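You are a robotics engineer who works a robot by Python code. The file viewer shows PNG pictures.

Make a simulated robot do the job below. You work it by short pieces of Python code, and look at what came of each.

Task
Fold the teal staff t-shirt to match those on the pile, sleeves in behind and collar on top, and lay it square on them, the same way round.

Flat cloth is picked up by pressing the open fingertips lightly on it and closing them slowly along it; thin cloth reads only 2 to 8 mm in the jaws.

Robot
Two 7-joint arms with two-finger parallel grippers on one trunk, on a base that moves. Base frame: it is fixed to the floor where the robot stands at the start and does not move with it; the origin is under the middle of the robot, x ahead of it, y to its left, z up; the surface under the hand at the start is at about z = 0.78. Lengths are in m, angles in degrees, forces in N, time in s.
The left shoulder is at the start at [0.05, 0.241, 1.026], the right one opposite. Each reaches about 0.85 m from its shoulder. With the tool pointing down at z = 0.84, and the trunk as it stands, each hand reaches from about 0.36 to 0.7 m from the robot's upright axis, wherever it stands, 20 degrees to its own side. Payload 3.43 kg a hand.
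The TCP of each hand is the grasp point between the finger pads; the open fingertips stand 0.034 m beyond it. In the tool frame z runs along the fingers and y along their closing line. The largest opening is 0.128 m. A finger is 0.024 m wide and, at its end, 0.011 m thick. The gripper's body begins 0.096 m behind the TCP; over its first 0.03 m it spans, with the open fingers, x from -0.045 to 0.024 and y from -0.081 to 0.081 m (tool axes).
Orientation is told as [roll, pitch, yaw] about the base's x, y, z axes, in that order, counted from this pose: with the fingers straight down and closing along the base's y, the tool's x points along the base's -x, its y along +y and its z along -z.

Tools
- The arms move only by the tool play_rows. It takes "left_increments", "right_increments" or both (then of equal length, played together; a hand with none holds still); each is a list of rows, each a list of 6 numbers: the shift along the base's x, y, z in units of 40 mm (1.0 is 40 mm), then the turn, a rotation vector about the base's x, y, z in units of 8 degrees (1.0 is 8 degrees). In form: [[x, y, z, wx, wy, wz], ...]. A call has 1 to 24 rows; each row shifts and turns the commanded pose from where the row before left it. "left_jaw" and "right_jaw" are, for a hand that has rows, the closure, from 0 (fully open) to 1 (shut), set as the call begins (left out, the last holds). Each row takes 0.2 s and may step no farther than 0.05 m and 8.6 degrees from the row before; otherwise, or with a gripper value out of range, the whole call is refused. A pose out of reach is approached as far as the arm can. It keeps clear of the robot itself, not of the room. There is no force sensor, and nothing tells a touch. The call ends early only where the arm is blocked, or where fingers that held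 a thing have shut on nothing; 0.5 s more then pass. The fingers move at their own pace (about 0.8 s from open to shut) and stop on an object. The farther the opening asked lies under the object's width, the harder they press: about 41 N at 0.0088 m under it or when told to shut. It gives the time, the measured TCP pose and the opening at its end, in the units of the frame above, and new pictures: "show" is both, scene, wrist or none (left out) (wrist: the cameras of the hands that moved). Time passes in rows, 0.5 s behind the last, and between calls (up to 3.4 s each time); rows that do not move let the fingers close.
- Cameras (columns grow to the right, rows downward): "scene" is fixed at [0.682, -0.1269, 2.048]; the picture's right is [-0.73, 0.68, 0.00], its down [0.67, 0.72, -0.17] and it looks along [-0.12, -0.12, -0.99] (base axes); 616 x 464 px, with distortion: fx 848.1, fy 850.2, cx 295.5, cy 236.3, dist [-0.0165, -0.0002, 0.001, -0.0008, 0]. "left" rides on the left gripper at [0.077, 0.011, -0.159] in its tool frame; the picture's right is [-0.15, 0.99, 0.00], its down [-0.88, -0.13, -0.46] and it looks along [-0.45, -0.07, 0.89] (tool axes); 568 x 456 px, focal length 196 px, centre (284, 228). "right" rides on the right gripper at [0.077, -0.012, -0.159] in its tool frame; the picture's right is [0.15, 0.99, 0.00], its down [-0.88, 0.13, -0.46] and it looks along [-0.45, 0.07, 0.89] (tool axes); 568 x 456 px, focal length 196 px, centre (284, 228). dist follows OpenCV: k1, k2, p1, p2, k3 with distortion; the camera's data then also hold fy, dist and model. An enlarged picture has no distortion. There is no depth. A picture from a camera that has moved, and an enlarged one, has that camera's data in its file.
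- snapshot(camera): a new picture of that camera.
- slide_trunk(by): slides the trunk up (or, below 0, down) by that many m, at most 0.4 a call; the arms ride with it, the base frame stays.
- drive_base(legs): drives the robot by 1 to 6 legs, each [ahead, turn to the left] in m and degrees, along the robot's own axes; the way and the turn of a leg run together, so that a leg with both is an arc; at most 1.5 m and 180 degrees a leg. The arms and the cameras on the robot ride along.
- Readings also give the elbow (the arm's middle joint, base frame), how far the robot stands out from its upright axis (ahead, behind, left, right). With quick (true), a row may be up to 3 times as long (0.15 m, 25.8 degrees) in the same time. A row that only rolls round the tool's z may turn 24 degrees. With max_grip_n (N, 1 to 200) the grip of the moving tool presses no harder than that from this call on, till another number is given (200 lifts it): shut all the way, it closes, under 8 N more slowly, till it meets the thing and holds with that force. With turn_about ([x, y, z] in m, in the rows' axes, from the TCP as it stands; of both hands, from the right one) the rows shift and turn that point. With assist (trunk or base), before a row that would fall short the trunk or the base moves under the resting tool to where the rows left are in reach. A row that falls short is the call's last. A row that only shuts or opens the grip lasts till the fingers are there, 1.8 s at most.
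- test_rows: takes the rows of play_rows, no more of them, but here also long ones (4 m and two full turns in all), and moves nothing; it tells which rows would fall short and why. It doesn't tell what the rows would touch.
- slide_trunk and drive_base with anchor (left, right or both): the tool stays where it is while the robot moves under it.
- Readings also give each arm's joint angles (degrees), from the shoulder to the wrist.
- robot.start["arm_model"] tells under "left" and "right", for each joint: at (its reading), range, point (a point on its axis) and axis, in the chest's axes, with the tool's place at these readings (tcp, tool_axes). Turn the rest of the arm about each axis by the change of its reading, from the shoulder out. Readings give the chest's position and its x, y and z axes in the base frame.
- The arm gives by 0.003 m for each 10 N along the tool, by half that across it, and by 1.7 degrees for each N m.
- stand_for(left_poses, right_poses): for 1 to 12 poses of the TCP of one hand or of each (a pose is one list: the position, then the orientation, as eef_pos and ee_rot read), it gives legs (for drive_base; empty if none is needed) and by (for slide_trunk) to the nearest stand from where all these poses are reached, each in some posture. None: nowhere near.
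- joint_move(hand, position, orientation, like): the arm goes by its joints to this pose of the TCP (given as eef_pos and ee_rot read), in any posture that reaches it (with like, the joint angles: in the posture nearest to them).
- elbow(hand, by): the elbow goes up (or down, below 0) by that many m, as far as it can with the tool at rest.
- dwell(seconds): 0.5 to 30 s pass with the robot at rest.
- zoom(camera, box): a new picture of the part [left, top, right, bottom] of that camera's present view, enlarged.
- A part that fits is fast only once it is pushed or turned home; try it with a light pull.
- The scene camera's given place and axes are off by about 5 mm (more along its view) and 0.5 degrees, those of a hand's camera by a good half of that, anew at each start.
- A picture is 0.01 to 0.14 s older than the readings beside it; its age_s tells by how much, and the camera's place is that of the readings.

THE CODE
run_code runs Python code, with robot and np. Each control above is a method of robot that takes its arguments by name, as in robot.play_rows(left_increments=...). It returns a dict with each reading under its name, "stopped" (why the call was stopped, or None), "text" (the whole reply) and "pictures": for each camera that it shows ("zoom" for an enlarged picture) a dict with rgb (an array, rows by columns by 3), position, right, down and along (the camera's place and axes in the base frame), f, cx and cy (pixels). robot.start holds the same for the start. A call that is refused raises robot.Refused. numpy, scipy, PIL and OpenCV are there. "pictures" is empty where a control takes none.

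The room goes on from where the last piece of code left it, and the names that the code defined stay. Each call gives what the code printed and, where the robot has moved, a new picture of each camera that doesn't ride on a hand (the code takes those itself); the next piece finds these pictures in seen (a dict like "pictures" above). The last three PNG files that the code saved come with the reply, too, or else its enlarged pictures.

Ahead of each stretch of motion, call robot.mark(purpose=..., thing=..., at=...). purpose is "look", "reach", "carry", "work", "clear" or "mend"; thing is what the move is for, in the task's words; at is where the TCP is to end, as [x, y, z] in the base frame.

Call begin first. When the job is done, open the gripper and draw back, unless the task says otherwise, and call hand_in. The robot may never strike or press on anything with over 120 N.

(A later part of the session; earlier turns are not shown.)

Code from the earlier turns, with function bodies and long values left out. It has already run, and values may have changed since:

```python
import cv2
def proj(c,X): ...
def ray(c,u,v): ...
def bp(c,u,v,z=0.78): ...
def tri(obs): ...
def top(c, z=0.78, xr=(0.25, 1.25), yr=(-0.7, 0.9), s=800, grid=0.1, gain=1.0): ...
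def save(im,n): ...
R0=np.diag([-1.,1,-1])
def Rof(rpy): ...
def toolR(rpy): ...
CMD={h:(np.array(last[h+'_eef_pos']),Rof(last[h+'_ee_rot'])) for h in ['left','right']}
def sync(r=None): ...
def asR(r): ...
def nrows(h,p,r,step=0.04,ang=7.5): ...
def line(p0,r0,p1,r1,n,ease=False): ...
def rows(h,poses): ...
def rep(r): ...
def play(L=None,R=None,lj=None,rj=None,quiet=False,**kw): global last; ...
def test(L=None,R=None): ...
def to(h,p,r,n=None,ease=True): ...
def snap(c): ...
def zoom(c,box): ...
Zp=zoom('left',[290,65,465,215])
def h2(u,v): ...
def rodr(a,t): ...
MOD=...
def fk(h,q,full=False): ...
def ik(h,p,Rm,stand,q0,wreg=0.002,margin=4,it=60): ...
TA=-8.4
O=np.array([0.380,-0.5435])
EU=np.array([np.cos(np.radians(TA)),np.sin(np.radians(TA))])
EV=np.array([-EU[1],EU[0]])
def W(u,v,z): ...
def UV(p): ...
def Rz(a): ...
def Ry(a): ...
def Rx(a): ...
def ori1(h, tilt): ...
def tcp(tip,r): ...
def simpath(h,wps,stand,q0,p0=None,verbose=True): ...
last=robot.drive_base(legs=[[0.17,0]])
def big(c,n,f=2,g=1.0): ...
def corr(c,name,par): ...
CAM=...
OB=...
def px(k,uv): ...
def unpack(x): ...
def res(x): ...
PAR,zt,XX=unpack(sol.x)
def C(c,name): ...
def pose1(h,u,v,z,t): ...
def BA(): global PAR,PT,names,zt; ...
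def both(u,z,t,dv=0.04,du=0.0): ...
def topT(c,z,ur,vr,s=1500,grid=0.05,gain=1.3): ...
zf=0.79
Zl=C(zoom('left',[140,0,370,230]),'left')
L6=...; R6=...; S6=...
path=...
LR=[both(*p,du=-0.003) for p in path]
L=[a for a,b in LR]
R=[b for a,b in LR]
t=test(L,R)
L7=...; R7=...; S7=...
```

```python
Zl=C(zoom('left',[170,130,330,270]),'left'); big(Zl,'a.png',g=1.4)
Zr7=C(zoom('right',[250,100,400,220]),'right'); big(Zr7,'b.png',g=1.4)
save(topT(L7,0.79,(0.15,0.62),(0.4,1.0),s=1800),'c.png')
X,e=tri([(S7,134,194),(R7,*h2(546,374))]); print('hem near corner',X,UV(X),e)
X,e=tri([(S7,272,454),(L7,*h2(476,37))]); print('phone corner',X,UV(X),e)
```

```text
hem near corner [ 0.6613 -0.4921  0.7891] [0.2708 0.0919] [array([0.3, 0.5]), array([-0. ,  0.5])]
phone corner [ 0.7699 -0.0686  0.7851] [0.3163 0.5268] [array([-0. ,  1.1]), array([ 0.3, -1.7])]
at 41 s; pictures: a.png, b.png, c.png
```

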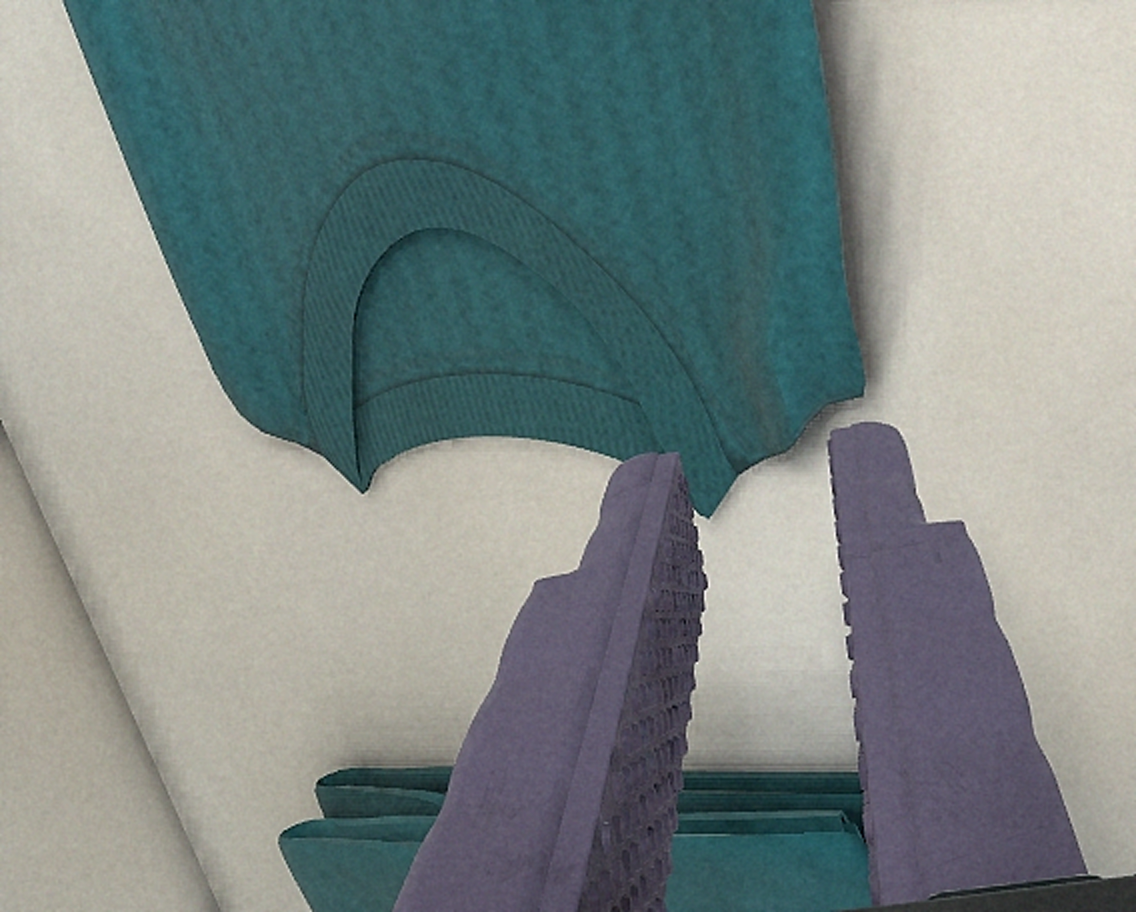

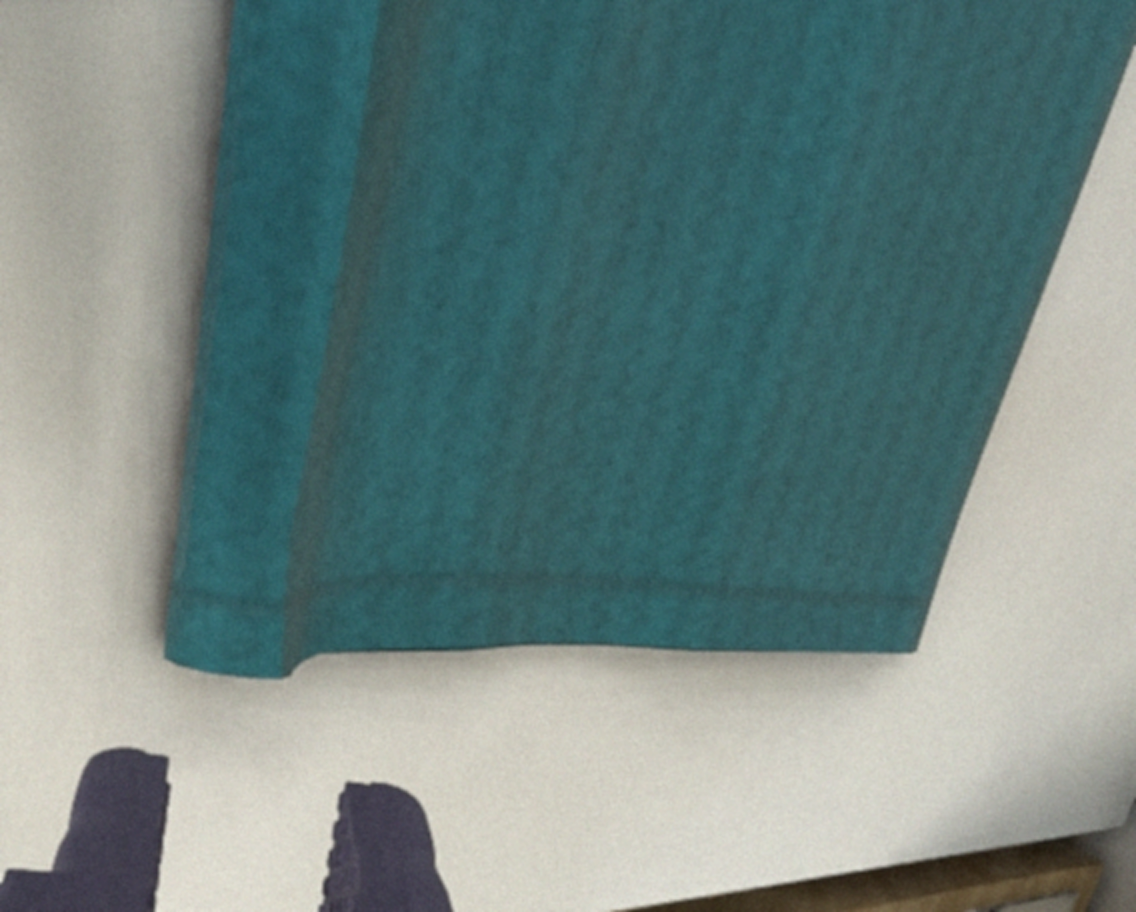

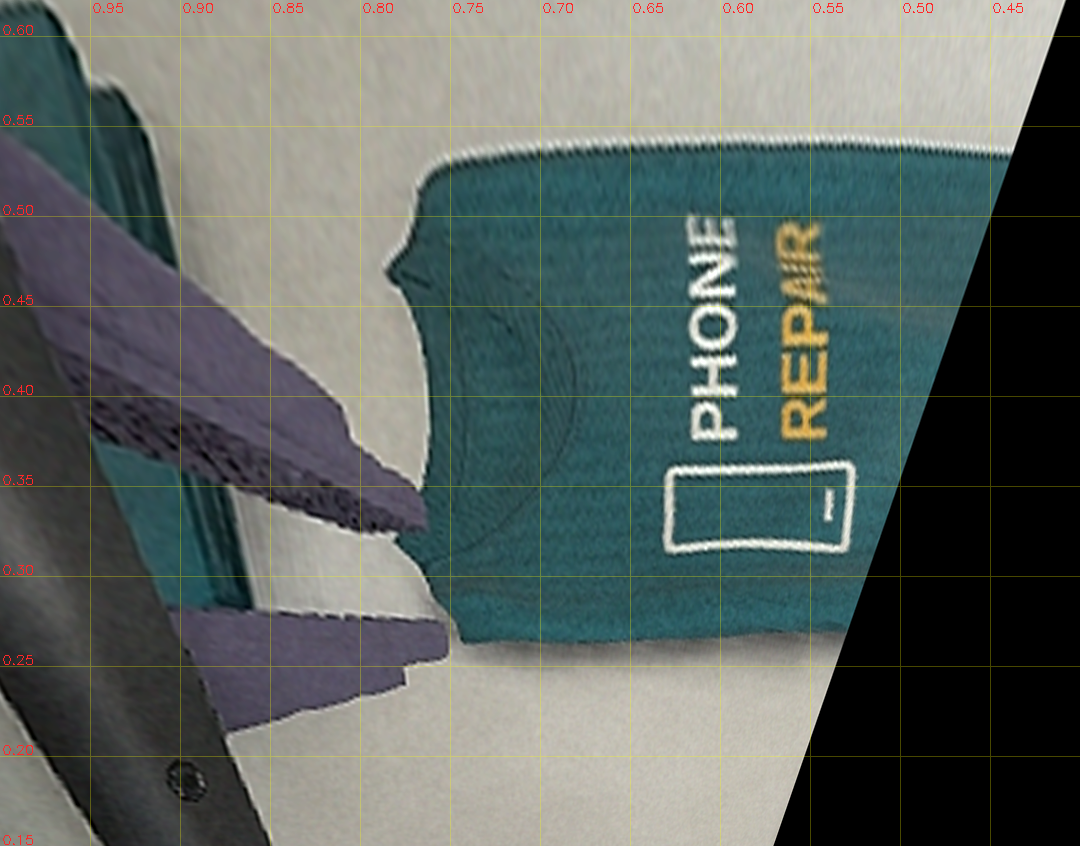

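```python
PA=15.2; ea=np.array([np.cos(np.radians(PA)),np.sin(np.radians(PA))]); el=np.array([-ea[1],ea[0]])
PF=np.array([0.528,1.0655])  # middle of the pile's fold end
def Wp(a,l,z): q=PF+a*ea+l*el; return W(q[0],q[1],z)
def stand(u,v,th,cz): p=W(u,v,0); return (p[0],p[1],th+TA,cz)
def shoulder(h,st): return np.array([st[0],st[1],st[3]])+Rz(st[2]).apply([0.05,0.241 if h=='left' else -0.241,0])
# tool: closing across the fold; alpha leans the fingers along the fold (to the far/left side), beta leans them away from the collar
def ori2(yaw,al,be,flip): # yaw: heading (table frame) of the fold direction near->far side
    return Rz(TA+yaw)*Rx(-be)*Ry(-al)*Rz(180 if flip else 0)
def wd(h,tip,r,st): return np.linalg.norm(tip-0.27*(r.as_matrix()@R0)[:,2]-shoulder(h,st))
r=ori2(105.2,0,50,1); print((r.as_matrix()@R0)[:,2])
for u,v,cz in [(-0.19,0.56,1.026),(-0.19,0.56,0.98),(-0.14,0.56,1.10),(-0.11,0.56,1.12)]:
  print('stand',u,v,cz)
  for th in [0,8,15,20,25,30]:
    st=stand(u,v,th,cz)
    s='th %2d pick L '%th+' '.join('%.3f'%wd('left',W(0.52,0.425,0.785),ori2(0,al,0,1),st) for al in [15,25,35,45])+' R '+' '.join('%.3f'%wd('right',W(0.285,0.425,0.785),ori2(0,al,0,1),st) for al in [0,30])
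    s+=' | place L '+' '.join('%.3f'%wd('left',Wp(-0.035,0.115,0.84),ori2(105.2,al,be,1),st) for al,be in [(10,50),(30,50),(30,60)])
    s+=' R '+' '.join('%.3f'%wd('right',Wp(-0.035,-0.115,0.84),ori2(105.2,al,be,1),st) for al,be in [(0,50),(30,50),(30,60)])
    print(s)
```

```text
[ 0.7607  0.0907 -0.6428]
stand -0.19 0.56 1.026
th  0 pick L 0.700 0.663 0.630 0.603 R 0.439 0.309 | place L 0.498 0.505 0.485 R 0.737 0.693 0.675
th  8 pick L 0.731 0.694 0.660 0.633 R 0.405 0.275 | place L 0.525 0.535 0.515 R 0.709 0.662 0.644
th 15 pick L 0.757 0.719 0.685 0.657 R 0.375 0.245 | place L 0.551 0.563 0.543 R 0.683 0.634 0.616
th 20 pick L 0.775 0.736 0.702 0.673 R 0.355 0.223 | place L 0.571 0.584 0.564 R 0.664 0.613 0.595
th 25 pick L 0.791 0.752 0.718 0.689 R 0.335 0.203 | place L 0.591 0.605 0.585 R 0.644 0.592 0.574
th 30 pick L 0.807 0.767 0.732 0.703 R 0.316 0.183 | place L 0.612 0.626 0.606 R 0.623 0.570 0.553
stand -0.19 0.56 0.98
th  0 pick L 0.703 0.665 0.630 0.601 R 0.444 0.311 | place L 0.499 0.504 0.481 R 0.738 0.692 0.672
th  8 pick L 0.734 0.695 0.660 0.631 R 0.411 0.277 | place L 0.525 0.534 0.511 R 0.710 0.661 0.641
th 15 pick L 0.760 0.721 0.685 0.655 R 0.382 0.248 | place L 0.552 0.562 0.539 R 0.684 0.633 0.613
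th 20 pick L 0.777 0.738 0.702 0.671 R 0.361 0.227 | place L 0.571 0.583 0.560 R 0.665 0.612 0.592
th 25 pick L 0.794 0.754 0.718 0.687 R 0.342 0.206 | place L 0.592 0.604 0.581 R 0.645 0.591 0.571
th 30 pick L 0.809 0.769 0.732 0.701 R 0.324 0.187 | place L 0.613 0.626 0.603 R 0.624 0.569 0.549
stand -0.14 0.56 1.1
th  0 pick L 0.660 0.626 0.598 0.577 R 0.392 0.275 | place L 0.465 0.470 0.457 R 0.712 0.664 0.650
th  8 pick L 0.691 0.656 0.627 0.605 R 0.358 0.242 | place L 0.490 0.499 0.485 R 0.686 0.634 0.621
th 15 pick L 0.716 0.681 0.651 0.628 R 0.329 0.214 | place L 0.515 0.526 0.512 R 0.661 0.607 0.594
th 20 pick L 0.733 0.697 0.667 0.643 R 0.308 0.195 | place L 0.534 0.547 0.532 R 0.642 0.587 0.575
th 25 pick L 0.749 0.713 0.682 0.657 R 0.288 0.176 | place L 0.554 0.567 0.552 R 0.623 0.566 0.555
th 30 pick L 0.764 0.727 0.696 0.671 R 0.269 0.158 | place L 0.575 0.588 0.573 R 0.603 0.545 0.534
stand -0.11 0.56 1.12
th  0 pick L 0.638 0.605 0.579 0.560 R 0.367 0.256 | place L 0.446 0.449 0.439 R 0.698 0.647 0.635
th  8 pick L 0.668 0.635 0.607 0.587 R 0.333 0.226 | place L 0.470 0.477 0.466 R 0.672 0.618 0.606
th 15 pick L 0.693 0.659 0.630 0.609 R 0.304 0.199 | place L 0.494 0.504 0.492 R 0.648 0.591 0.580
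th 20 pick L 0.710 0.675 0.646 0.624 R 0.283 0.181 | place L 0.513 0.524 0.511 R 0.630 0.571 0.561
th 25 pick L 0.725 0.690 0.660 0.638 R 0.264 0.164 | place L 0.532 0.544 0.531 R 0.611 0.551 0.541
th 30 pick L 0.740 0.704 0.674 0.651 R 0.245 0.148 | place L 0.553 0.565 0.551 R 0.591 0.530 0.521
at 41 s; pictures: none, as the robot has not moved
```

```python
Zs=C(zoom('scene',[380,0,616,400]),'scene')
im=cv2.resize(Zs['rgb'],None,fx=2,fy=2,interpolation=cv2.INTER_CUBIC).copy()
for zz,col in [(0.72,(255,0,0))]:
    for x in np.arange(-0.3,0.21,0.05):
        for y in np.arange(-0.3,0.21,0.05):
            u=proj(Zs,[0.1712+x,y,zz])*2+0.5; cv2.circle(im,(int(u[0]),int(u[1])),2,col,-1)
            if abs(y+0.25)<1e-6: cv2.putText(im,'%.2f'%x,(int(u[0])-40,int(u[1])),0,0.45,(255,255,0),1)
            if abs(x-0.2)<1e-6: cv2.putText(im,'%.2f'%y,(int(u[0])-40,int(u[1])+10),0,0.45,(0,255,255),1)
save(im,'a.png')
# belly outline at z=0.83
im=cv2.resize(Zs['rgb'],None,fx=2,fy=2,interpolation=cv2.INTER_CUBIC).copy()
for x in np.arange(0.0,0.21,0.02):
    for y in np.arange(-0.2,0.21,0.05):
        u=proj(Zs,[0.1712+x,y,0.82])*2+0.5; cv2.circle(im,(int(u[0]),int(u[1])),2,(255,0,0) if abs(x-0.16)>1e-6 else (255,255,0),-1)
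save(im,'b.png')
```

```text
at 41 s; pictures: a.png, b.png
```

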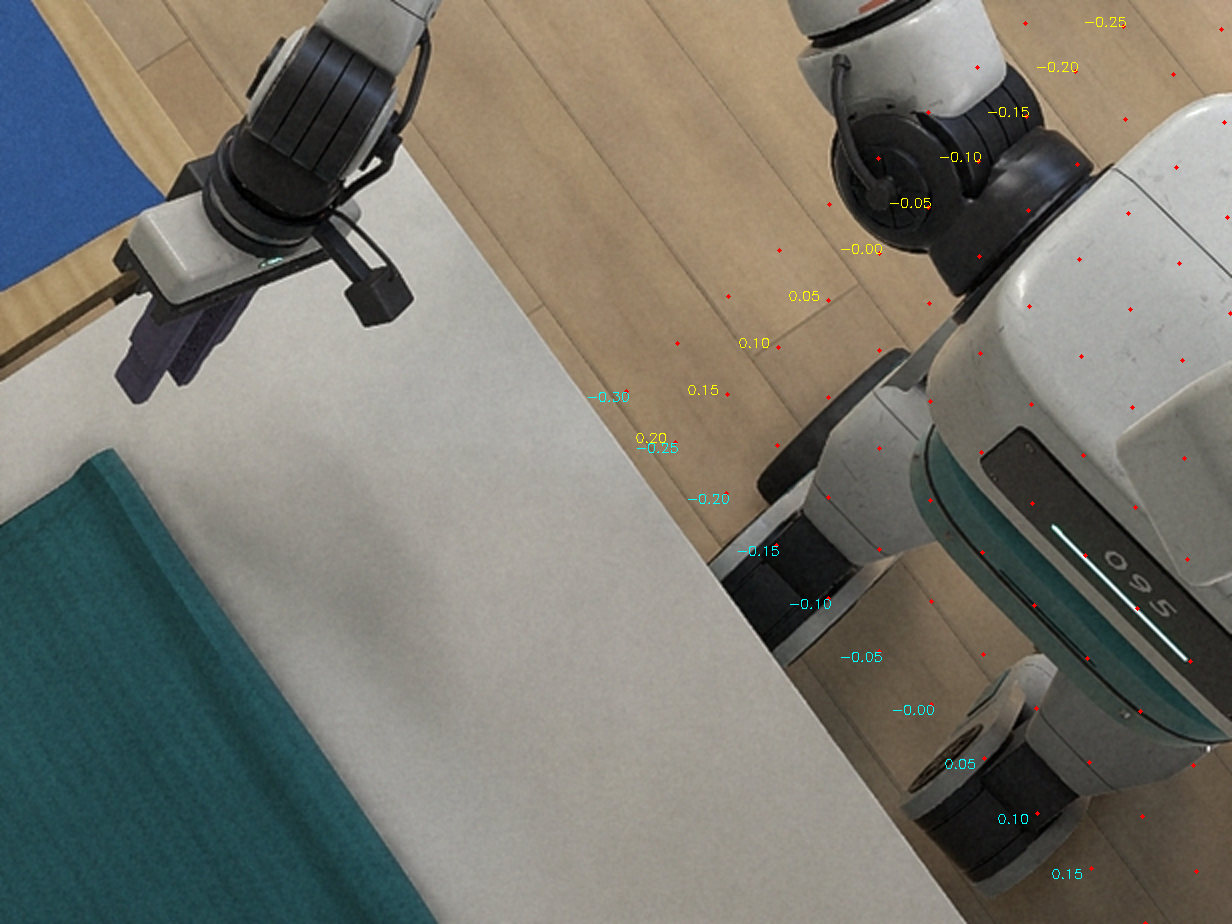

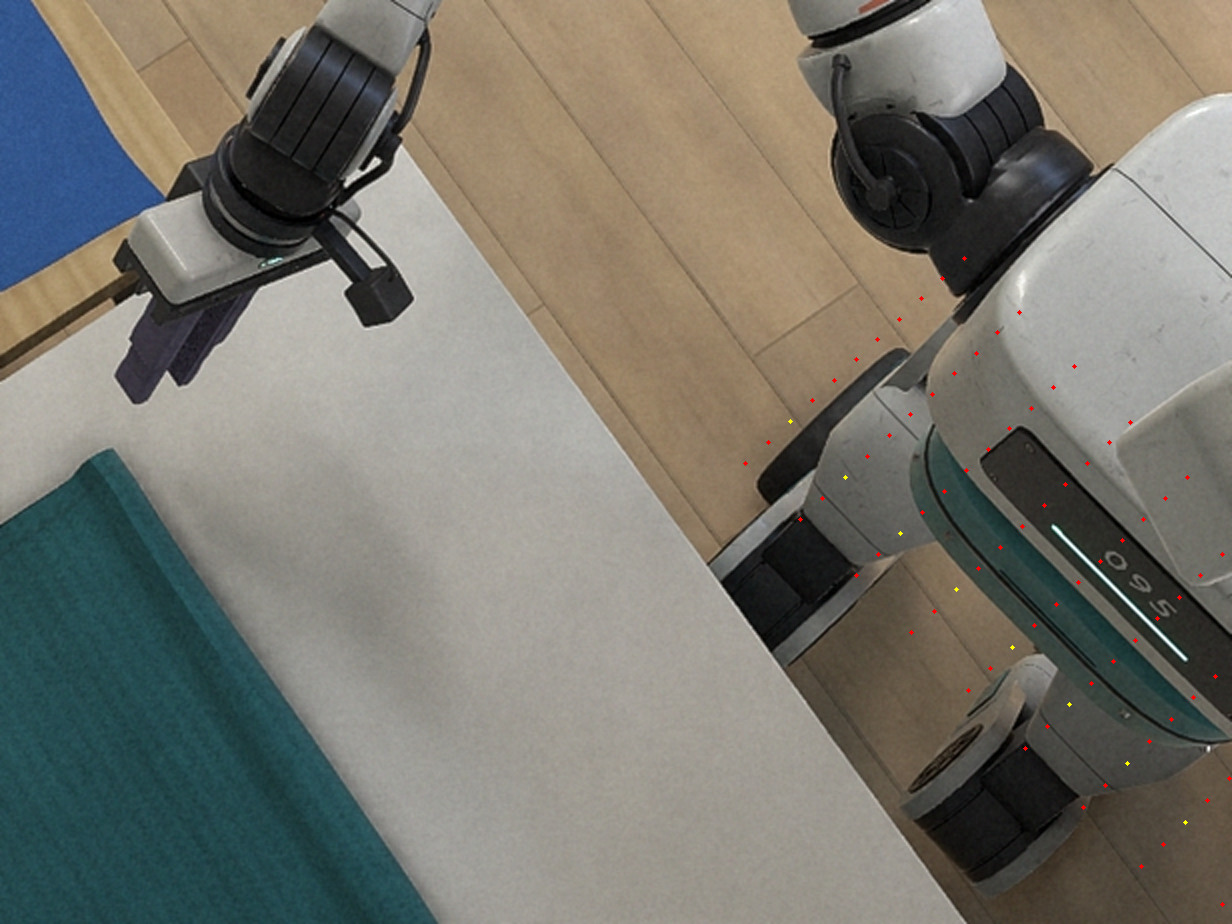

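```python
def tt(h,poses):
    r=robot.test_rows(**{h+'_increments':rows(h,poses)}); return r['text']
for zz in [0.86,0.80,0.76,0.72,0.68]:
    rr=Rz(100)*Ry(-70)*Rz(-90)   # fingers pointing left, across the belly's front
    poses=[([0.50,-0.2,0.92],Rz(50)*Ry(-40)*Rz(-90)),([0.43,-0.02,zz],rr)]+[([0.1712+x,-0.02,zz],rr) for x in np.arange(0.24,0.0,-0.02)]
    print(zz,tt('right',poses)[:400]); print()
```

```text
0.86 right hand would fall short: row 1, 2, 3, 4, 5, 6, 7, 8, 9, 10, 11, 12, 13, 14 (row 1: joint 4 at its end (1 is at the shoulder); short by 0.054 m and 10.0 degrees; no clear posture reaches the last pose from here; it does with the base -0.2 m ahead and 0.0 to the left and the trunk moved by 0.15; with assist the robot looks for a place from which the rows are in reach)

0.8 right hand would fall short: row 1, 2, 3, 4, 5, 6, 7, 8, 9, 10, 11, 12, 13, 14 (row 1: joint 4 at its end (1 is at the shoulder); short by 0.054 m and 10.0 degrees; no clear posture reaches the last pose from here; it does with the base 0.2 m ahead and 0.0 to the left; with assist the robot looks for a place from which the rows are in reach)

0.76 right hand would fall short: row 1, 2, 3, 4, 5, 6, 7, 8, 9, 10, 11, 12, 13, 14 (row 1: joint 4 at its end (1 is at the shoulder); short by 0.054 m and 10.0 degrees; no clear posture reaches the last pose from here; it does with the base 0.2 m ahead and 0.0 to the left; with assist the robot looks for a place from which the rows are in reach)

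0.72 right hand would fall short: row 1, 2, 3, 4, 5, 6, 7, 8, 9, 10, 11, 12, 13, 14 (row 1: joint 4 at its end (1 is at the shoulder); short by 0.054 m and 10.0 degrees; no clear posture reaches the last pose from here; it does with the base -0.2 m ahead and 0.0 to the left; with assist the robot looks for a place from which the rows are in reach)

0.68 right hand would fall short: row 1, 2, 3, 4, 5, 6, 7, 8, 9, 10, 11, 12, 13, 14 (row 1: joint 4 at its end (1 is at the shoulder); short by 0.054 m and 10.0 degrees; no clear posture reaches the last pose from here; it does with the base -0.2 m ahead and 0.0 to the left; with assist the robot looks for a place from which the rows are in reach)
at 41 s; pictures: scene
```

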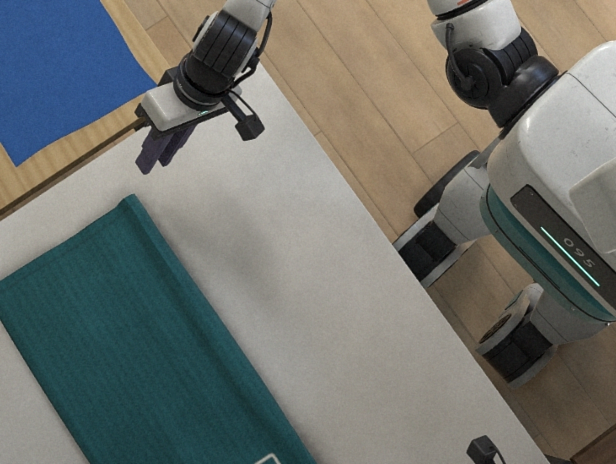

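```python
def pair(mid_uv,z,yaw,al,be,half=0.1075,alR=None):
    d=np.array([np.cos(np.radians(yaw)),np.sin(np.radians(yaw))]); out=[]
    for s,a_ in [(1,al),(-1,al if alR is None else alR)]:
        q=np.array(mid_uv)+s*half*d; r=ori2(yaw,a_,be,1); out.append((tcp(W(q[0],q[1],z),r),r))
    return out
def ride(p,st0,st1):
    R_=Rz(st1[2]-st0[2]); return (R_.apply(p[0]-[st0[0],st0[1],st0[3]])+[st1[0],st1[1],st1[3]],R_*p[1])
st0=(0.1712,0,0,1.026); stP=stand(-0.155,0.55,-8,1.106); stQ=stand(-0.155,0.55,25,1.106)
AL=30
A=[pair((0.4125,0.425),0.88,0,AL,0),pair((0.4125,0.425),0.79,0,AL,0),pair((0.39,0.53),1.0,0,AL,0),pair((0.34,0.57),1.19,10,AL,10)]
B=[pair(PF+ea*a+el*0.01,z,105.2,AL,be) for a,z,be in [(-0.43,1.18,35),(-0.23,1.0,42),(-0.035,0.835,50)]]
for i,h in enumerate(['left','right']):
    q,w=simpath(h,[a[i] for a in A],stP,last[h+'_joint angles'],ride(CMD[h],st0,stP)); print('worst',w)
    p=ride(A[-1][i],stP,stQ); print('after turn',UV(p[0]))
    q,w=simpath(h,[b[i] for b in B],stQ,q,p); print('worst',w)
```

```text
left [0.5  0.42] 0.91 q [  94.   -8.  -97.   44. -108.   73.   65.] err 0.0 0.0 elb [0.7  0.09 1.12]
   left [0.5  0.42] 0.82 q [  85.  -10. -101.   41. -114.   66.   67.] err 0.0 0.0 elb [0.69 0.09 1.08]
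   left [0.48 0.53] 1.03 q [109.  14. -96.  72. -99.  82.  67.] err 0.0 0.0 elb [0.72 0.21 1.2 ]
   left [0.43 0.59] 1.22 q [130.  21. -93.  70. -83.  93.  70.] err 0.0 0.0 elb [0.67 0.26 1.3 ]
worst 3.66186936383538e-16
after turn [0.3119 0.9018]
   left [0.07 1.05] 1.2 q [ 148.   60. -101.  118.  -92.  111.  136.] err 0.0 0.0 elb [0.3  0.54 1.25]
   left [0.26 1.1 ] 1.02 q [ 108.   48. -101.  104. -128.   86.  148.] err 0.0 0.0 elb [0.43 0.54 1.17]
   left [0.45 1.15] 0.85 q [  81.   15.  -99.   40. -144.   51.  147.] err 0.0 0.0 elb [0.56 0.41 1.06]
worst 3.775166431889533e-16
   right [0.29 0.42] 0.91 q [ -62.  143.   64.  128. -110.   60.   88.] err 0.033 6.1 elb [ 0.46 -0.45  1.22]
   right [0.29 0.42] 0.82 q [ -62.  143.   48.  129. -124.   46.   96.] err 0.062 9.2 elb [ 0.46 -0.46  1.21]
   right [0.27 0.53] 1.03 q [-62. 143.  87. 128. -95.  69.  84.] err 0.074 14.9 elb [ 0.46 -0.45  1.23]
   right [0.22 0.55] 1.22 q [-23. 143.  79. 114. -62.  68.  64.] err 0.105 23.3 elb [ 0.34 -0.42  1.34]
worst 0.10511479189703454
after turn [0.1547 0.7552]
   right [0.13 0.84] 1.2 q [-30. 143.  79. 120. -79.  44.  12.] err 0.122 19.5 elb [ 0.6  -0.32  1.33]
   right [0.32 0.89] 1.02 q [ -62.  143.   70.  115. -117.   33.    4.] err 0.115 13.1 elb [ 0.7  -0.29  1.22]
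   right [0.5  0.94] 0.85 q [ -62.  143.   50.  107. -145.   23.   20.] err 0.246 5.8 elb [ 0.7  -0.29  1.22]
worst 0.24573240697748427
at 41 s; pictures: none, as the robot has not moved
```

```python
rng=np.random.default_rng(0)
rg=MOD['right']['rg']
p,r=B[-1][1]; sols=[]
for k in range(40):
    q,ep,er,elb=ik('right',p,r.as_matrix()@R0,stQ,rng.uniform(rg[:,0],rg[:,1]),it=80)
    if ep<1e-3 and er<0.5: sols.append((q,elb))
for q,e_ in sorted(sols,key=lambda s:s[0][2]): print(np.round(q),np.round(e_,2))
print()
p,r=A[0][1]; sols2=[]
for k in range(40):
    q,ep,er,elb=ik('right',p,r.as_matrix()@R0,stP,rng.uniform(rg[:,0],rg[:,1]),it=80)
    if ep<1e-3 and er<0.5: sols2.append((q,elb))
for q,e_ in sorted(sols2,key=lambda s:s[0][2]): print(np.round(q),np.round(e_,2))
```

```text
[  84.   -7. -110.   34. -109.   21.  -30.] [ 0.7  -0.05  1.06]
[  83.   -6. -108.   34. -111.   22.  -31.] [ 0.7  -0.06  1.06]
[  83.   -6. -108.   34. -111.   22.  -31.] [ 0.7  -0.06  1.06]
[  80.   -6.  -98.   34. -118.   25.  -34.] [ 0.7  -0.06  1.05]
[  78.   -6.  -91.   34. -122.   27.  -37.] [ 0.7  -0.06  1.04]
[  74.   -6.  -80.   34. -130.   30.  -41.] [ 0.69 -0.06  1.03]
[ 74.  -6. -79.  34.  50. -30. 138.] [ 0.69 -0.06  1.02]
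[  73.   -6.  -77.   34. -132.   30.  -43.] [ 0.69 -0.06  1.02]
[  71.   -7.  -69.   34. -137.   32.  -46.] [ 0.69 -0.06  1.01]
[ 71.  -7. -68.  34.  42. -32. 134.] [ 0.69 -0.06  1.01]
[  70.   -7.  -67.   34. -138.   33.  -47.] [ 0.69 -0.06  1.01]
[  70.   -7.  -67.   34. -138.   33.  -47.] [ 0.69 -0.06  1.01]
[  70.   -7.  -67.   34. -139.   33.  -47.] [ 0.69 -0.06  1.01]
[ 70.  -7. -67.  34.  41. -33. 133.] [ 0.69 -0.06  1.01]
[ 64. -11. -43.  34.  26. -37. 122.] [ 0.67 -0.04  0.99]
[ 61. -15. -29.  34.  17. -39. 115.] [ 0.66 -0.03  0.98]
[ 61. -15. -27.  34.  16. -39. 114.] [ 0.65 -0.03  0.98]

[ 119.   24. -118.  122. -107.   63.   95.] [ 0.5  -0.4   1.24]
[ 113.   26. -112.  122.   71.  -68.  -87.] [ 0.51 -0.41  1.21]
[ 112.   27. -111.  122.   70.  -69.  -87.] [ 0.51 -0.41  1.21]
[ 107.   28. -106.  122. -112.   74.   91.] [ 0.51 -0.42  1.19]
[ 101.   29. -100.  122. -114.   79.   88.] [ 0.51 -0.43  1.16]
[ 101.   29. -100.  122. -114.   79.   88.] [ 0.51 -0.43  1.16]
[ 101.   29.  -99.  122. -114.   79.   88.] [ 0.51 -0.43  1.15]
[  99.   30.  -98.  122. -115.   81.   88.] [ 0.51 -0.43  1.15]
[ 96.  30. -94. 122.  64. -83. -94.] [ 0.51 -0.43  1.13]
[  92.   30.  -90.  122. -118.   87.   85.] [ 0.52 -0.43  1.11]
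[  89.   30.  -87.  122. -119.   89.   84.] [ 0.52 -0.43  1.1 ]
[ 89.  30. -87. 122.  60. -89. -97.] [ 0.52 -0.43  1.1 ]
[  87.   30.  -85.  122. -120.   90.   83.] [ 0.52 -0.43  1.09]
[  86.   30.  -84.  122. -121.   91.   82.] [ 0.52 -0.43  1.09]
[ 83.  29. -81. 122.  58. -94. -99.] [ 0.52 -0.43  1.07]
at 41 s; pictures: none, as the robot has not moved
```

```python
qR0=[110,27,-108,122,-111,72,92]
h='right';i=1
q,w=simpath(h,[a[i] for a in A],stP,qR0); print('worst',w)
p=ride(A[-1][i],stP,stQ); print('after turn',UV(p[0]))
q,w=simpath(h,[b[i] for b in B],stQ,q,p); print('worst',w)
# interpolated joint move from the present posture, to see where the elbow and tool go
q0=np.array(last['right_joint angles'])
for s in np.linspace(0,1,9):
    a,Bm,pts,_=fk('right',q0+(np.array(qR0)-q0)*s,True); print(np.round(s,2),a,pts[3],pts[5])
```

```text
right [0.29 0.42] 0.91 q [ 104.   29. -103.  122. -113.   77.   89.] err 0.0 0.0 elb [ 0.51 -0.43  1.17]
   right [0.29 0.42] 0.82 q [  90.   28. -107.  120. -129.   75.   93.] err 0.0 0.0 elb [ 0.52 -0.42  1.1 ]
   right [0.27 0.53] 1.03 q [119.  10. -92. 109. -92.  84.  92.] err 0.0 0.0 elb [ 0.54 -0.33  1.25]
   right [0.22 0.55] 1.22 q [144.   4. -85.  86. -68.  97.  65.] err 0.0 0.0 elb [ 0.46 -0.27  1.36]
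worst 4.833376689791224e-16
after turn [0.1547 0.7552]
   right [0.13 0.84] 1.2 q [134.   5. -79.  97. -85.  76.  11.] err 0.0 0.0 elb [ 0.64 -0.14  1.32]
   right [0.32 0.89] 1.02 q [ 108.   10.  -98.   92. -117.   56.    4.] err 0.0 0.0 elb [ 0.72 -0.14  1.2 ]
   right [0.5  0.94] 0.85 q [  81.   -6. -100.   34. -116.   24.  -33.] err 0.0 0.0 elb [ 0.7  -0.06  1.05]
worst 6.866350197783356e-16
0.0 [ 0.4264 -0.4767 -0.108 ] [ 0.009  -0.5173  0.1362] [ 0.3001 -0.458   0.0905]
0.12 [ 0.4309 -0.4485 -0.151 ] [ 0.0175 -0.5408  0.0754] [ 0.3063 -0.4617  0.049 ]
0.25 [ 0.4456 -0.3926 -0.1846] [ 0.048  -0.5511  0.0217] [ 0.3266 -0.4385  0.014 ]
0.38 [ 0.4613 -0.319  -0.203 ] [ 0.0958 -0.548  -0.017 ] [ 0.3528 -0.3924 -0.0067]
0.5 [ 0.4702 -0.2397 -0.2078] [ 0.1537 -0.5319 -0.0352] [ 0.375  -0.3298 -0.0116]
0.62 [ 0.4691 -0.1664 -0.2051] [ 0.213  -0.5039 -0.0306] [ 0.385  -0.2587 -0.0048]
0.75 [ 0.4611 -0.1086 -0.201 ] [ 0.265  -0.4654 -0.0046] [ 0.3796 -0.1877  0.0058]
0.88 [ 0.4538 -0.0721 -0.198 ] [ 0.3023 -0.4184  0.0385] [ 0.3611 -0.1247  0.0126]
1.0 [ 0.4551 -0.0585 -0.1928] [ 0.3199 -0.3649  0.0916] [ 0.3364 -0.0759  0.0105]
at 41 s; pictures: none, as the robot has not moved
```

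```python
robot.mark(purpose='reach',thing='teal staff t-shirt, middle of the folded strip',at=list(map(float,W(0.37,0.62,1.01))))
last=robot.slide_trunk(by=0.09); rep(last); sync()
last=robot.drive_base(legs=[[0.135,20.0],[0,-36.0]]); rep(last); sync()
print(last['text']); c=last['chest position']; print(UV(c))
```

```text
t 42.7 stopped None base [0.1715, 0.0004, -0.1] chest [0.1712, -0.0, 1.116]
  left [0.6862, 0.1479, 1.0076] [-33.0, 0.0, 81.7] gap 0.0226 elb [0.436, 0.44, 1.219] q [116.6, 43.4, -103.8, 115.8, -100.8, 71.5, -23.0]
  right [0.5987, -0.4764, 1.0076] [32.8, -0.1, -98.1] gap 0.0226 elb [0.181, -0.517, 1.253] q [24.1, 118.7, -24.7, 119.2, -82.2, 50.0, -59.7]
t 48.3 stopped stopped in leg 1: the robot was blocked (the scanner: something stands in the base's way); the commanded pose is now the measured one base [0.2738, 0.0112, 16.2] chest [0.2771, 0.015, 1.1159]
  left [0.7306, 0.3006, 1.0086] [-33.0, 0.0, 97.8] gap 0.0226 elb [0.408, 0.512, 1.219] q [116.7, 43.4, -103.8, 115.8, -100.7, 71.5, -23.0]
  right [0.8205, -0.3236, 1.0093] [32.9, -0.1, -82.0] gap 0.0226 elb [0.43, -0.479, 1.253] q [24.2, 118.8, -24.5, 119.1, -82.0, 50.2, -59.8]
time_s: 48.3
left_eef_pos: [0.7306, 0.3006, 1.0086]
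left_ee_rot: [-33.0, 0.0, 97.8]
left_finger_gap: 0.0226
left_joint angles: [116.7, 43.4, -103.8, 115.8, -100.7, 71.5, -23.0]
left_elbow: [0.408, 0.512, 1.219]
right_eef_pos: [0.8205, -0.3236, 1.0093]
right_ee_rot: [32.9, -0.1, -82.0]
right_finger_gap: 0.0226
right_joint angles: [24.2, 118.8, -24.5, 119.1, -82.0, 50.2, -59.8]
right_elbow: [0.43, -0.479, 1.253]
trunk travel left (down, up): [-0.287, 0.114]
robot x, y, heading: [0.2738, 0.0112, 16.2]
stands out: [0.55, 0.28, 0.5, 0.58]
chest position: [0.2771, 0.015, 1.1159]
chest axes: [[0.9599, 0.2803, 0.0], [-0.2803, 0.9599, 0.0], [0.0, 0.0, 1.0]]
stopped in leg 1: the robot was blocked (the scanner: something stands in the base's way); the commanded pose is now the measured one
[-0.1834  0.5375]
at 48 s; pictures: scene
```

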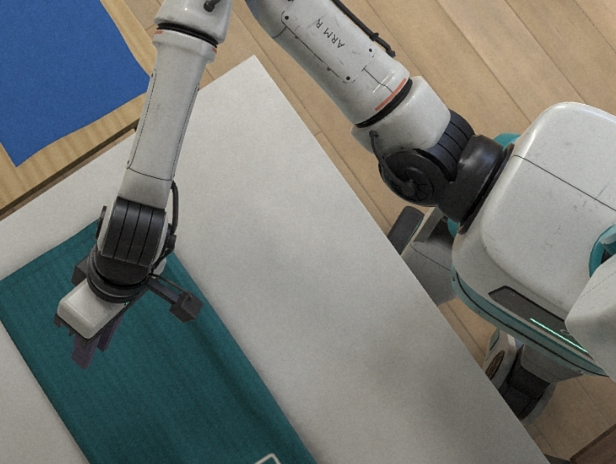

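```python
for u,v,cz in [(-0.1834,0.5375,1.116),(-0.1834,0.5375,1.04),(-0.155,0.533,1.116),(-0.13,0.53,1.116)]:
  print('stand',u,v,cz)
  for th in [-14,-8,-2]:
    st=stand(u,v,th,cz)
    print('  th %2d pick L '%th+' '.join('%.3f'%wd('left',W(0.52,0.425,0.785),ori2(0,al,0,1),st) for al in [20,25,30,35])+' R '+' '.join('%.3f'%wd('right',W(0.305,0.425,0.785),ori2(0,al,0,1),st) for al in [30,40]))
  for th in [15,20,24.6]:
    st=stand(u,v,th,cz)
    s='  th %2d place L '%th+' '.join('%.3f'%wd('left',Wp(-0.035,0.1075,0.84),ori2(105.2,al,be,1),st) for al,be in [(20,45),(30,45),(30,55),(30,62)])
    s+=' R '+' '.join('%.3f'%wd('right',Wp(-0.035,-0.1075,0.84),ori2(105.2,al,be,1),st) for al,be in [(40,45),(30,45),(30,55),(30,62)])
    print(s)
Lx=C(snap('left'),'left'); big(Lx,'a.png',g=1.3)
print(UV([0.4133,0.3294]))
```

```text
stand -0.1834 0.5375 1.116
  th -14 pick L 0.610 0.593 0.578 0.565 R 0.399 0.372
  th -8 pick L 0.635 0.618 0.603 0.589 R 0.376 0.350
  th -2 pick L 0.660 0.643 0.627 0.613 R 0.352 0.327
  th 15 place L 0.576 0.587 0.568 0.561 R 0.671 0.668 0.652 0.645
  th 20 place L 0.596 0.607 0.588 0.581 R 0.651 0.648 0.632 0.626
  th 24 place L 0.615 0.626 0.607 0.599 R 0.631 0.629 0.613 0.607
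stand -0.1834 0.5375 1.04
  th -14 pick L 0.605 0.587 0.570 0.555 R 0.388 0.354
  th -8 pick L 0.630 0.612 0.595 0.580 R 0.363 0.331
  th -2 pick L 0.655 0.637 0.620 0.604 R 0.339 0.306
  th 15 place L 0.568 0.577 0.554 0.543 R 0.661 0.660 0.640 0.630
  th 20 place L 0.589 0.598 0.575 0.563 R 0.640 0.639 0.619 0.610
  th 24 place L 0.608 0.618 0.594 0.583 R 0.620 0.620 0.600 0.591
stand -0.155 0.533 1.116
  th -14 pick L 0.584 0.568 0.553 0.540 R 0.375 0.350
  th -8 pick L 0.609 0.593 0.578 0.564 R 0.352 0.328
  th -2 pick L 0.633 0.617 0.602 0.588 R 0.328 0.306
  th 15 place L 0.553 0.563 0.544 0.537 R 0.653 0.652 0.636 0.630
  th 20 place L 0.573 0.583 0.564 0.557 R 0.633 0.632 0.617 0.611
  th 24 place L 0.592 0.602 0.583 0.575 R 0.614 0.613 0.598 0.592
stand -0.13 0.53 1.116
  th -14 pick L 0.562 0.546 0.532 0.519 R 0.354 0.330
  th -8 pick L 0.587 0.571 0.556 0.543 R 0.331 0.309
  th -2 pick L 0.611 0.595 0.580 0.567 R 0.308 0.288
  th 15 place L 0.533 0.541 0.523 0.516 R 0.638 0.637 0.622 0.617
  th 20 place L 0.552 0.561 0.543 0.536 R 0.617 0.618 0.603 0.597
  th 24 place L 0.571 0.580 0.562 0.554 R 0.598 0.599 0.585 0.579
[-0.0946  0.8684]
at 48 s; pictures: a.png
```

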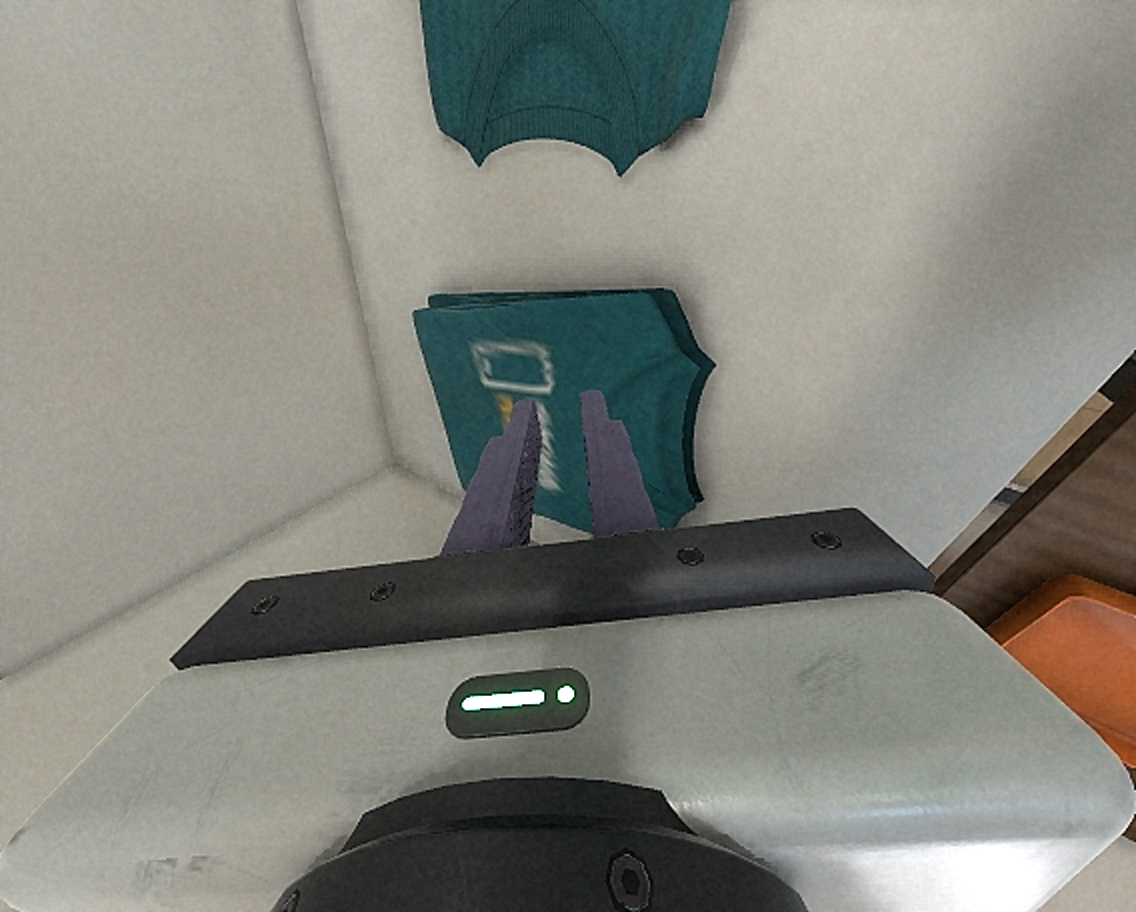

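```python
Lraw=snap('left'); Zq=zoom('left',[195,130,375,280]); big(Zq,'a.png',g=1.4)
Zq2=zoom('left',[200,0,380,110]); big(Zq2,'b.png',g=1.4)
robot.mark(purpose='reach',thing='teal staff t-shirt, middle of the folded strip',at=list(map(float,W(0.35,0.58,1.01))))
last=robot.drive_base(legs=[[0,-36.5]]); rep(last); sync(); print(UV(last['chest position']),last['chest axes'])
big(snap('left'),'c.png',g=1.3)
```

```text
t 50.7 stopped None base [0.2759, 0.0147, -20.6] chest [0.2771, 0.0149, 1.1159]
  left [0.8112, -0.0288, 1.0085] [-33.0, 0.0, 61.0] gap 0.0226 elb [0.68, 0.333, 1.219] q [116.7, 43.4, -103.7, 115.8, -100.8, 71.6, -23.0]
  right [0.5092, -0.5822, 1.0095] [32.9, -0.1, -118.8] gap 0.0226 elb [0.104, -0.472, 1.253] q [24.1, 118.7, -24.3, 119.0, -82.0, 50.3, -59.8]
[-0.1834  0.5374] [[0.9362, -0.3514, 0.0], [0.3514, 0.9362, 0.0001], [0.0, -0.0001, 1.0]]
at 51 s; pictures: scene, a.png, b.png, c.png
```

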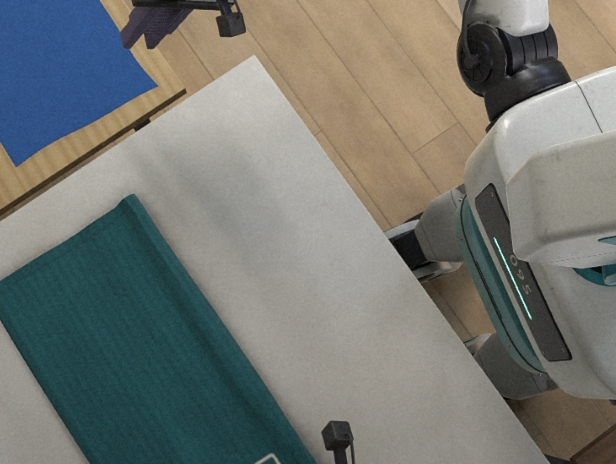

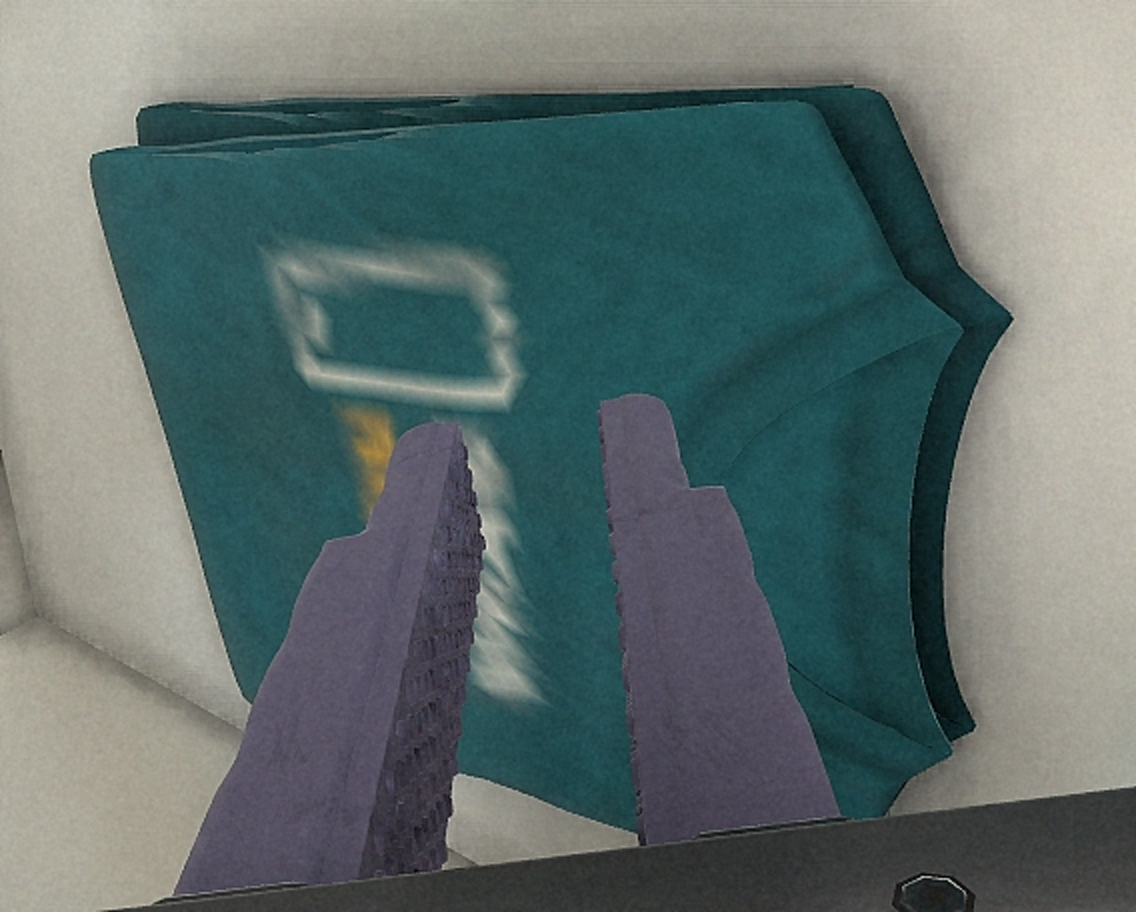

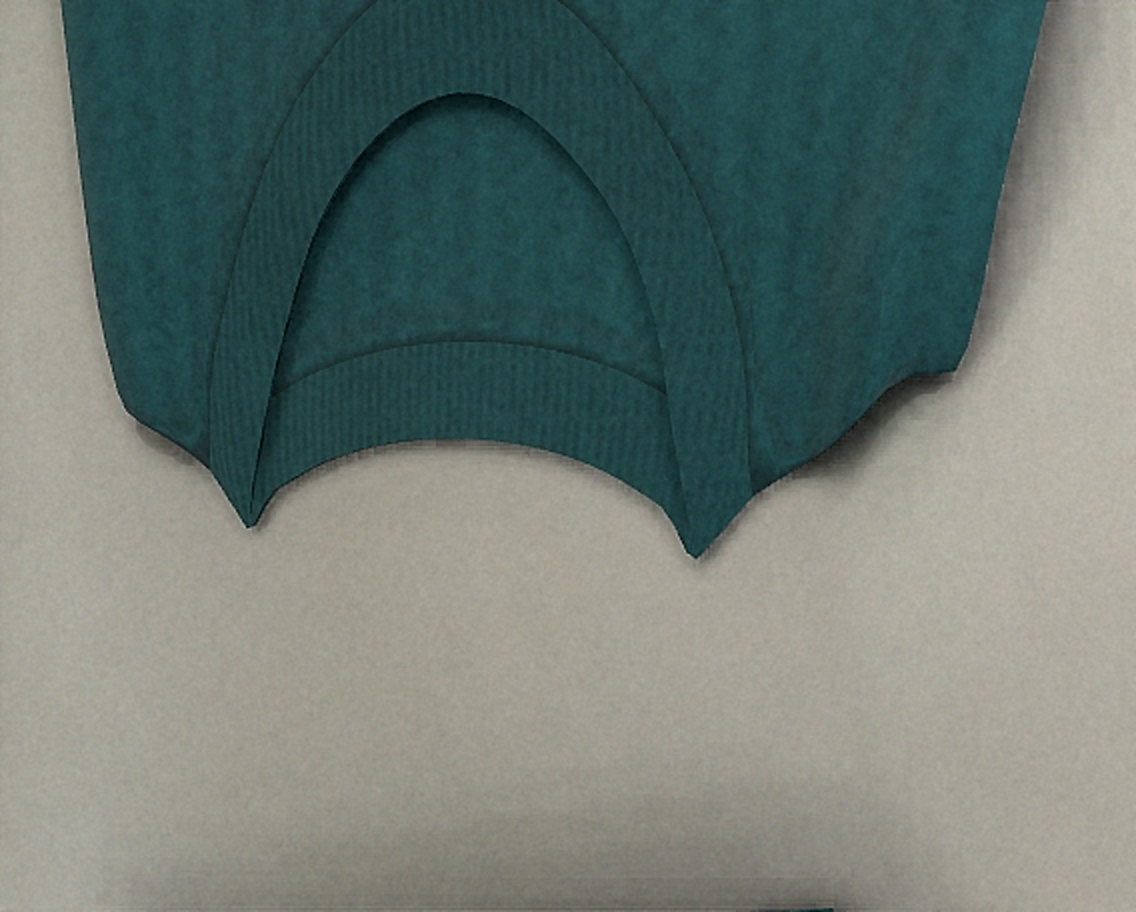

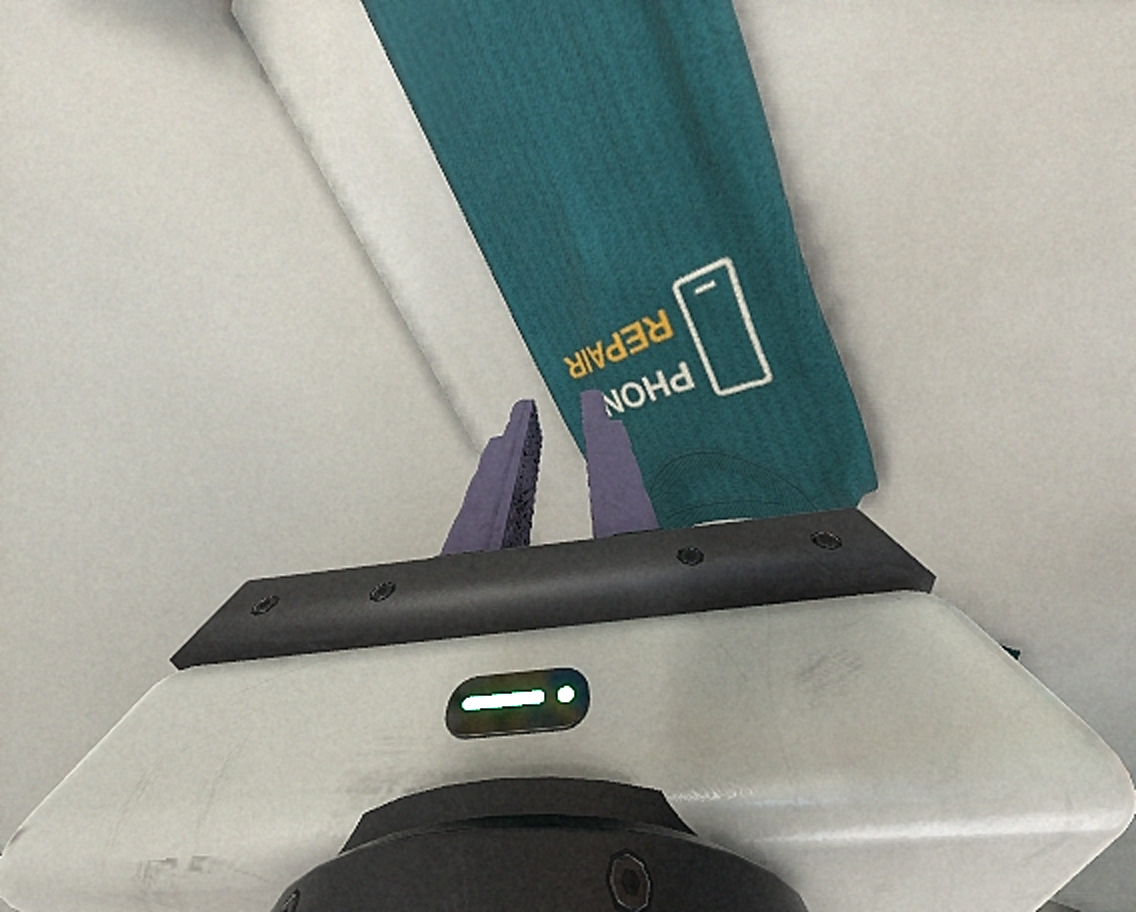

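```python
L8=C(snap('left'),'left')
CAM['Zq']=(Zq,'left',2)
OB['p_botR']['Zq']=(91,160); OB['p_cR']['Zq']=(962,328); OB['p_cL']['Zq']=(952,752); OB['p_lcR']['Zq']=(1013,318); OB['p_lcL']['Zq']=(975,728); OB['p_shR']['Zq']=(812,103); OB['p_lshR']['Zq']=(882,92); OB['p_lbotR']['Zq']=(138,110)
BA()
Zq2c=C(Zq2,'left')
print('collar tips',UV(bp(Zq2c,*h2(250,528),0.783)),UV(bp(Zq2c,*h2(695,558),0.783)),'shoulders',UV(bp(Zq2c,*h2(126,410),0.79)),UV(bp(Zq2c,*h2(957,369),0.79)))
S8=C(snap('scene'),'scene'); print('hem',UV(bp(S8,60,240,0.787)),UV(bp(S8,5,276,0.787)),UV(bp(S8,133,194,0.789)))
save(topT(C(Lraw,'left'),0.815,(0.1,0.65),(0.75,1.28),s=1700),'a.png')
save(topT(C(Zp,'left'),0.815,(0.1,0.65),(0.75,1.28),s=1700),'b.png')
save(topT(L8,0.788,(0.2,0.6),(0.25,0.8),s=1700),'c.png')
```

```text
{'scene': array([ 0.0002,  0.0064, -0.0033,  0.0028,  0.0003,  0.0012]), 'left': array([-0.0019,  0.0018,  0.0049,  0.0039,  0.0034, -0.0003]), 'right': array([-0.0026,  0.001 ,  0.0023,  0.0012, -0.0038,  0.0025])} 0.7795581258451523 0.5875559300687118 sd zt 0.0020379654582100538
TC [ 0.3755 -0.5345  0.7772] [-0.0058  0.0082]
HN [ 0.4753 -0.5114  0.7793] [0.0895 0.0457]
AN [ 0.5309 -0.1008  0.7796] [0.0846 0.46  ]
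SN [ 0.4837 -0.1135  0.78  ] [0.0397 0.4405]
ShN [0.6012 0.12   0.7795] [0.1219 0.6887]
CN [0.7413 0.1613 0.7794] [0.2545 0.75  ]
CF [0.8943 0.1392 0.78  ] [0.4091 0.7505]
HF [ 0.9611 -0.5754  0.7796] [0.5795 0.0533]
AF [ 1.0233 -0.1674  0.7795] [0.5814 0.4661]
STF [ 1.1687 -0.0724  0.7796] [0.7114 0.5813]
ShF [1.0166 0.0616 0.7796] [0.5414 0.6916]
ph1 [ 0.6867 -0.0983  0.7795] [0.2384 0.4853]
p_botR [1.074  0.3072 0.813 ] [0.5623 0.943 ]
p_botL [1.0428 0.5691 0.8198] [0.4931 1.1975]
p_shR [0.769  0.27   0.8112] [0.2659 0.8616]
p_cR [0.7234 0.3292 0.8   ] [0.2122 0.9135]
p_cL [0.7065 0.4739 0.8007] [0.1744 1.0542]
p_shL [0.7352 0.5382 0.814 ] [0.1933 1.122 ]
p_lcR [0.7144 0.3301 0.7811] [0.2032 0.9131]
p_lcL [0.7041 0.4764 0.7808] [0.1716 1.0563]
p_lbotR [1.0619 0.291  0.7945] [0.5526 0.9252]
p_lshR [0.755  0.2687 0.7966] [0.2524 0.8583]
p_side [0.4425 0.2489 0.7297] [-0.0539  0.793 ]
collar tips [0.4729 0.7915] [0.321  0.7869] shoulders [0.5149 0.766 ] [0.2613 0.7491]
hem [0.4007 0.0885] [0.4971 0.0882] [0.272  0.0919]
at 51 s; pictures: a.png, b.png, c.png
```

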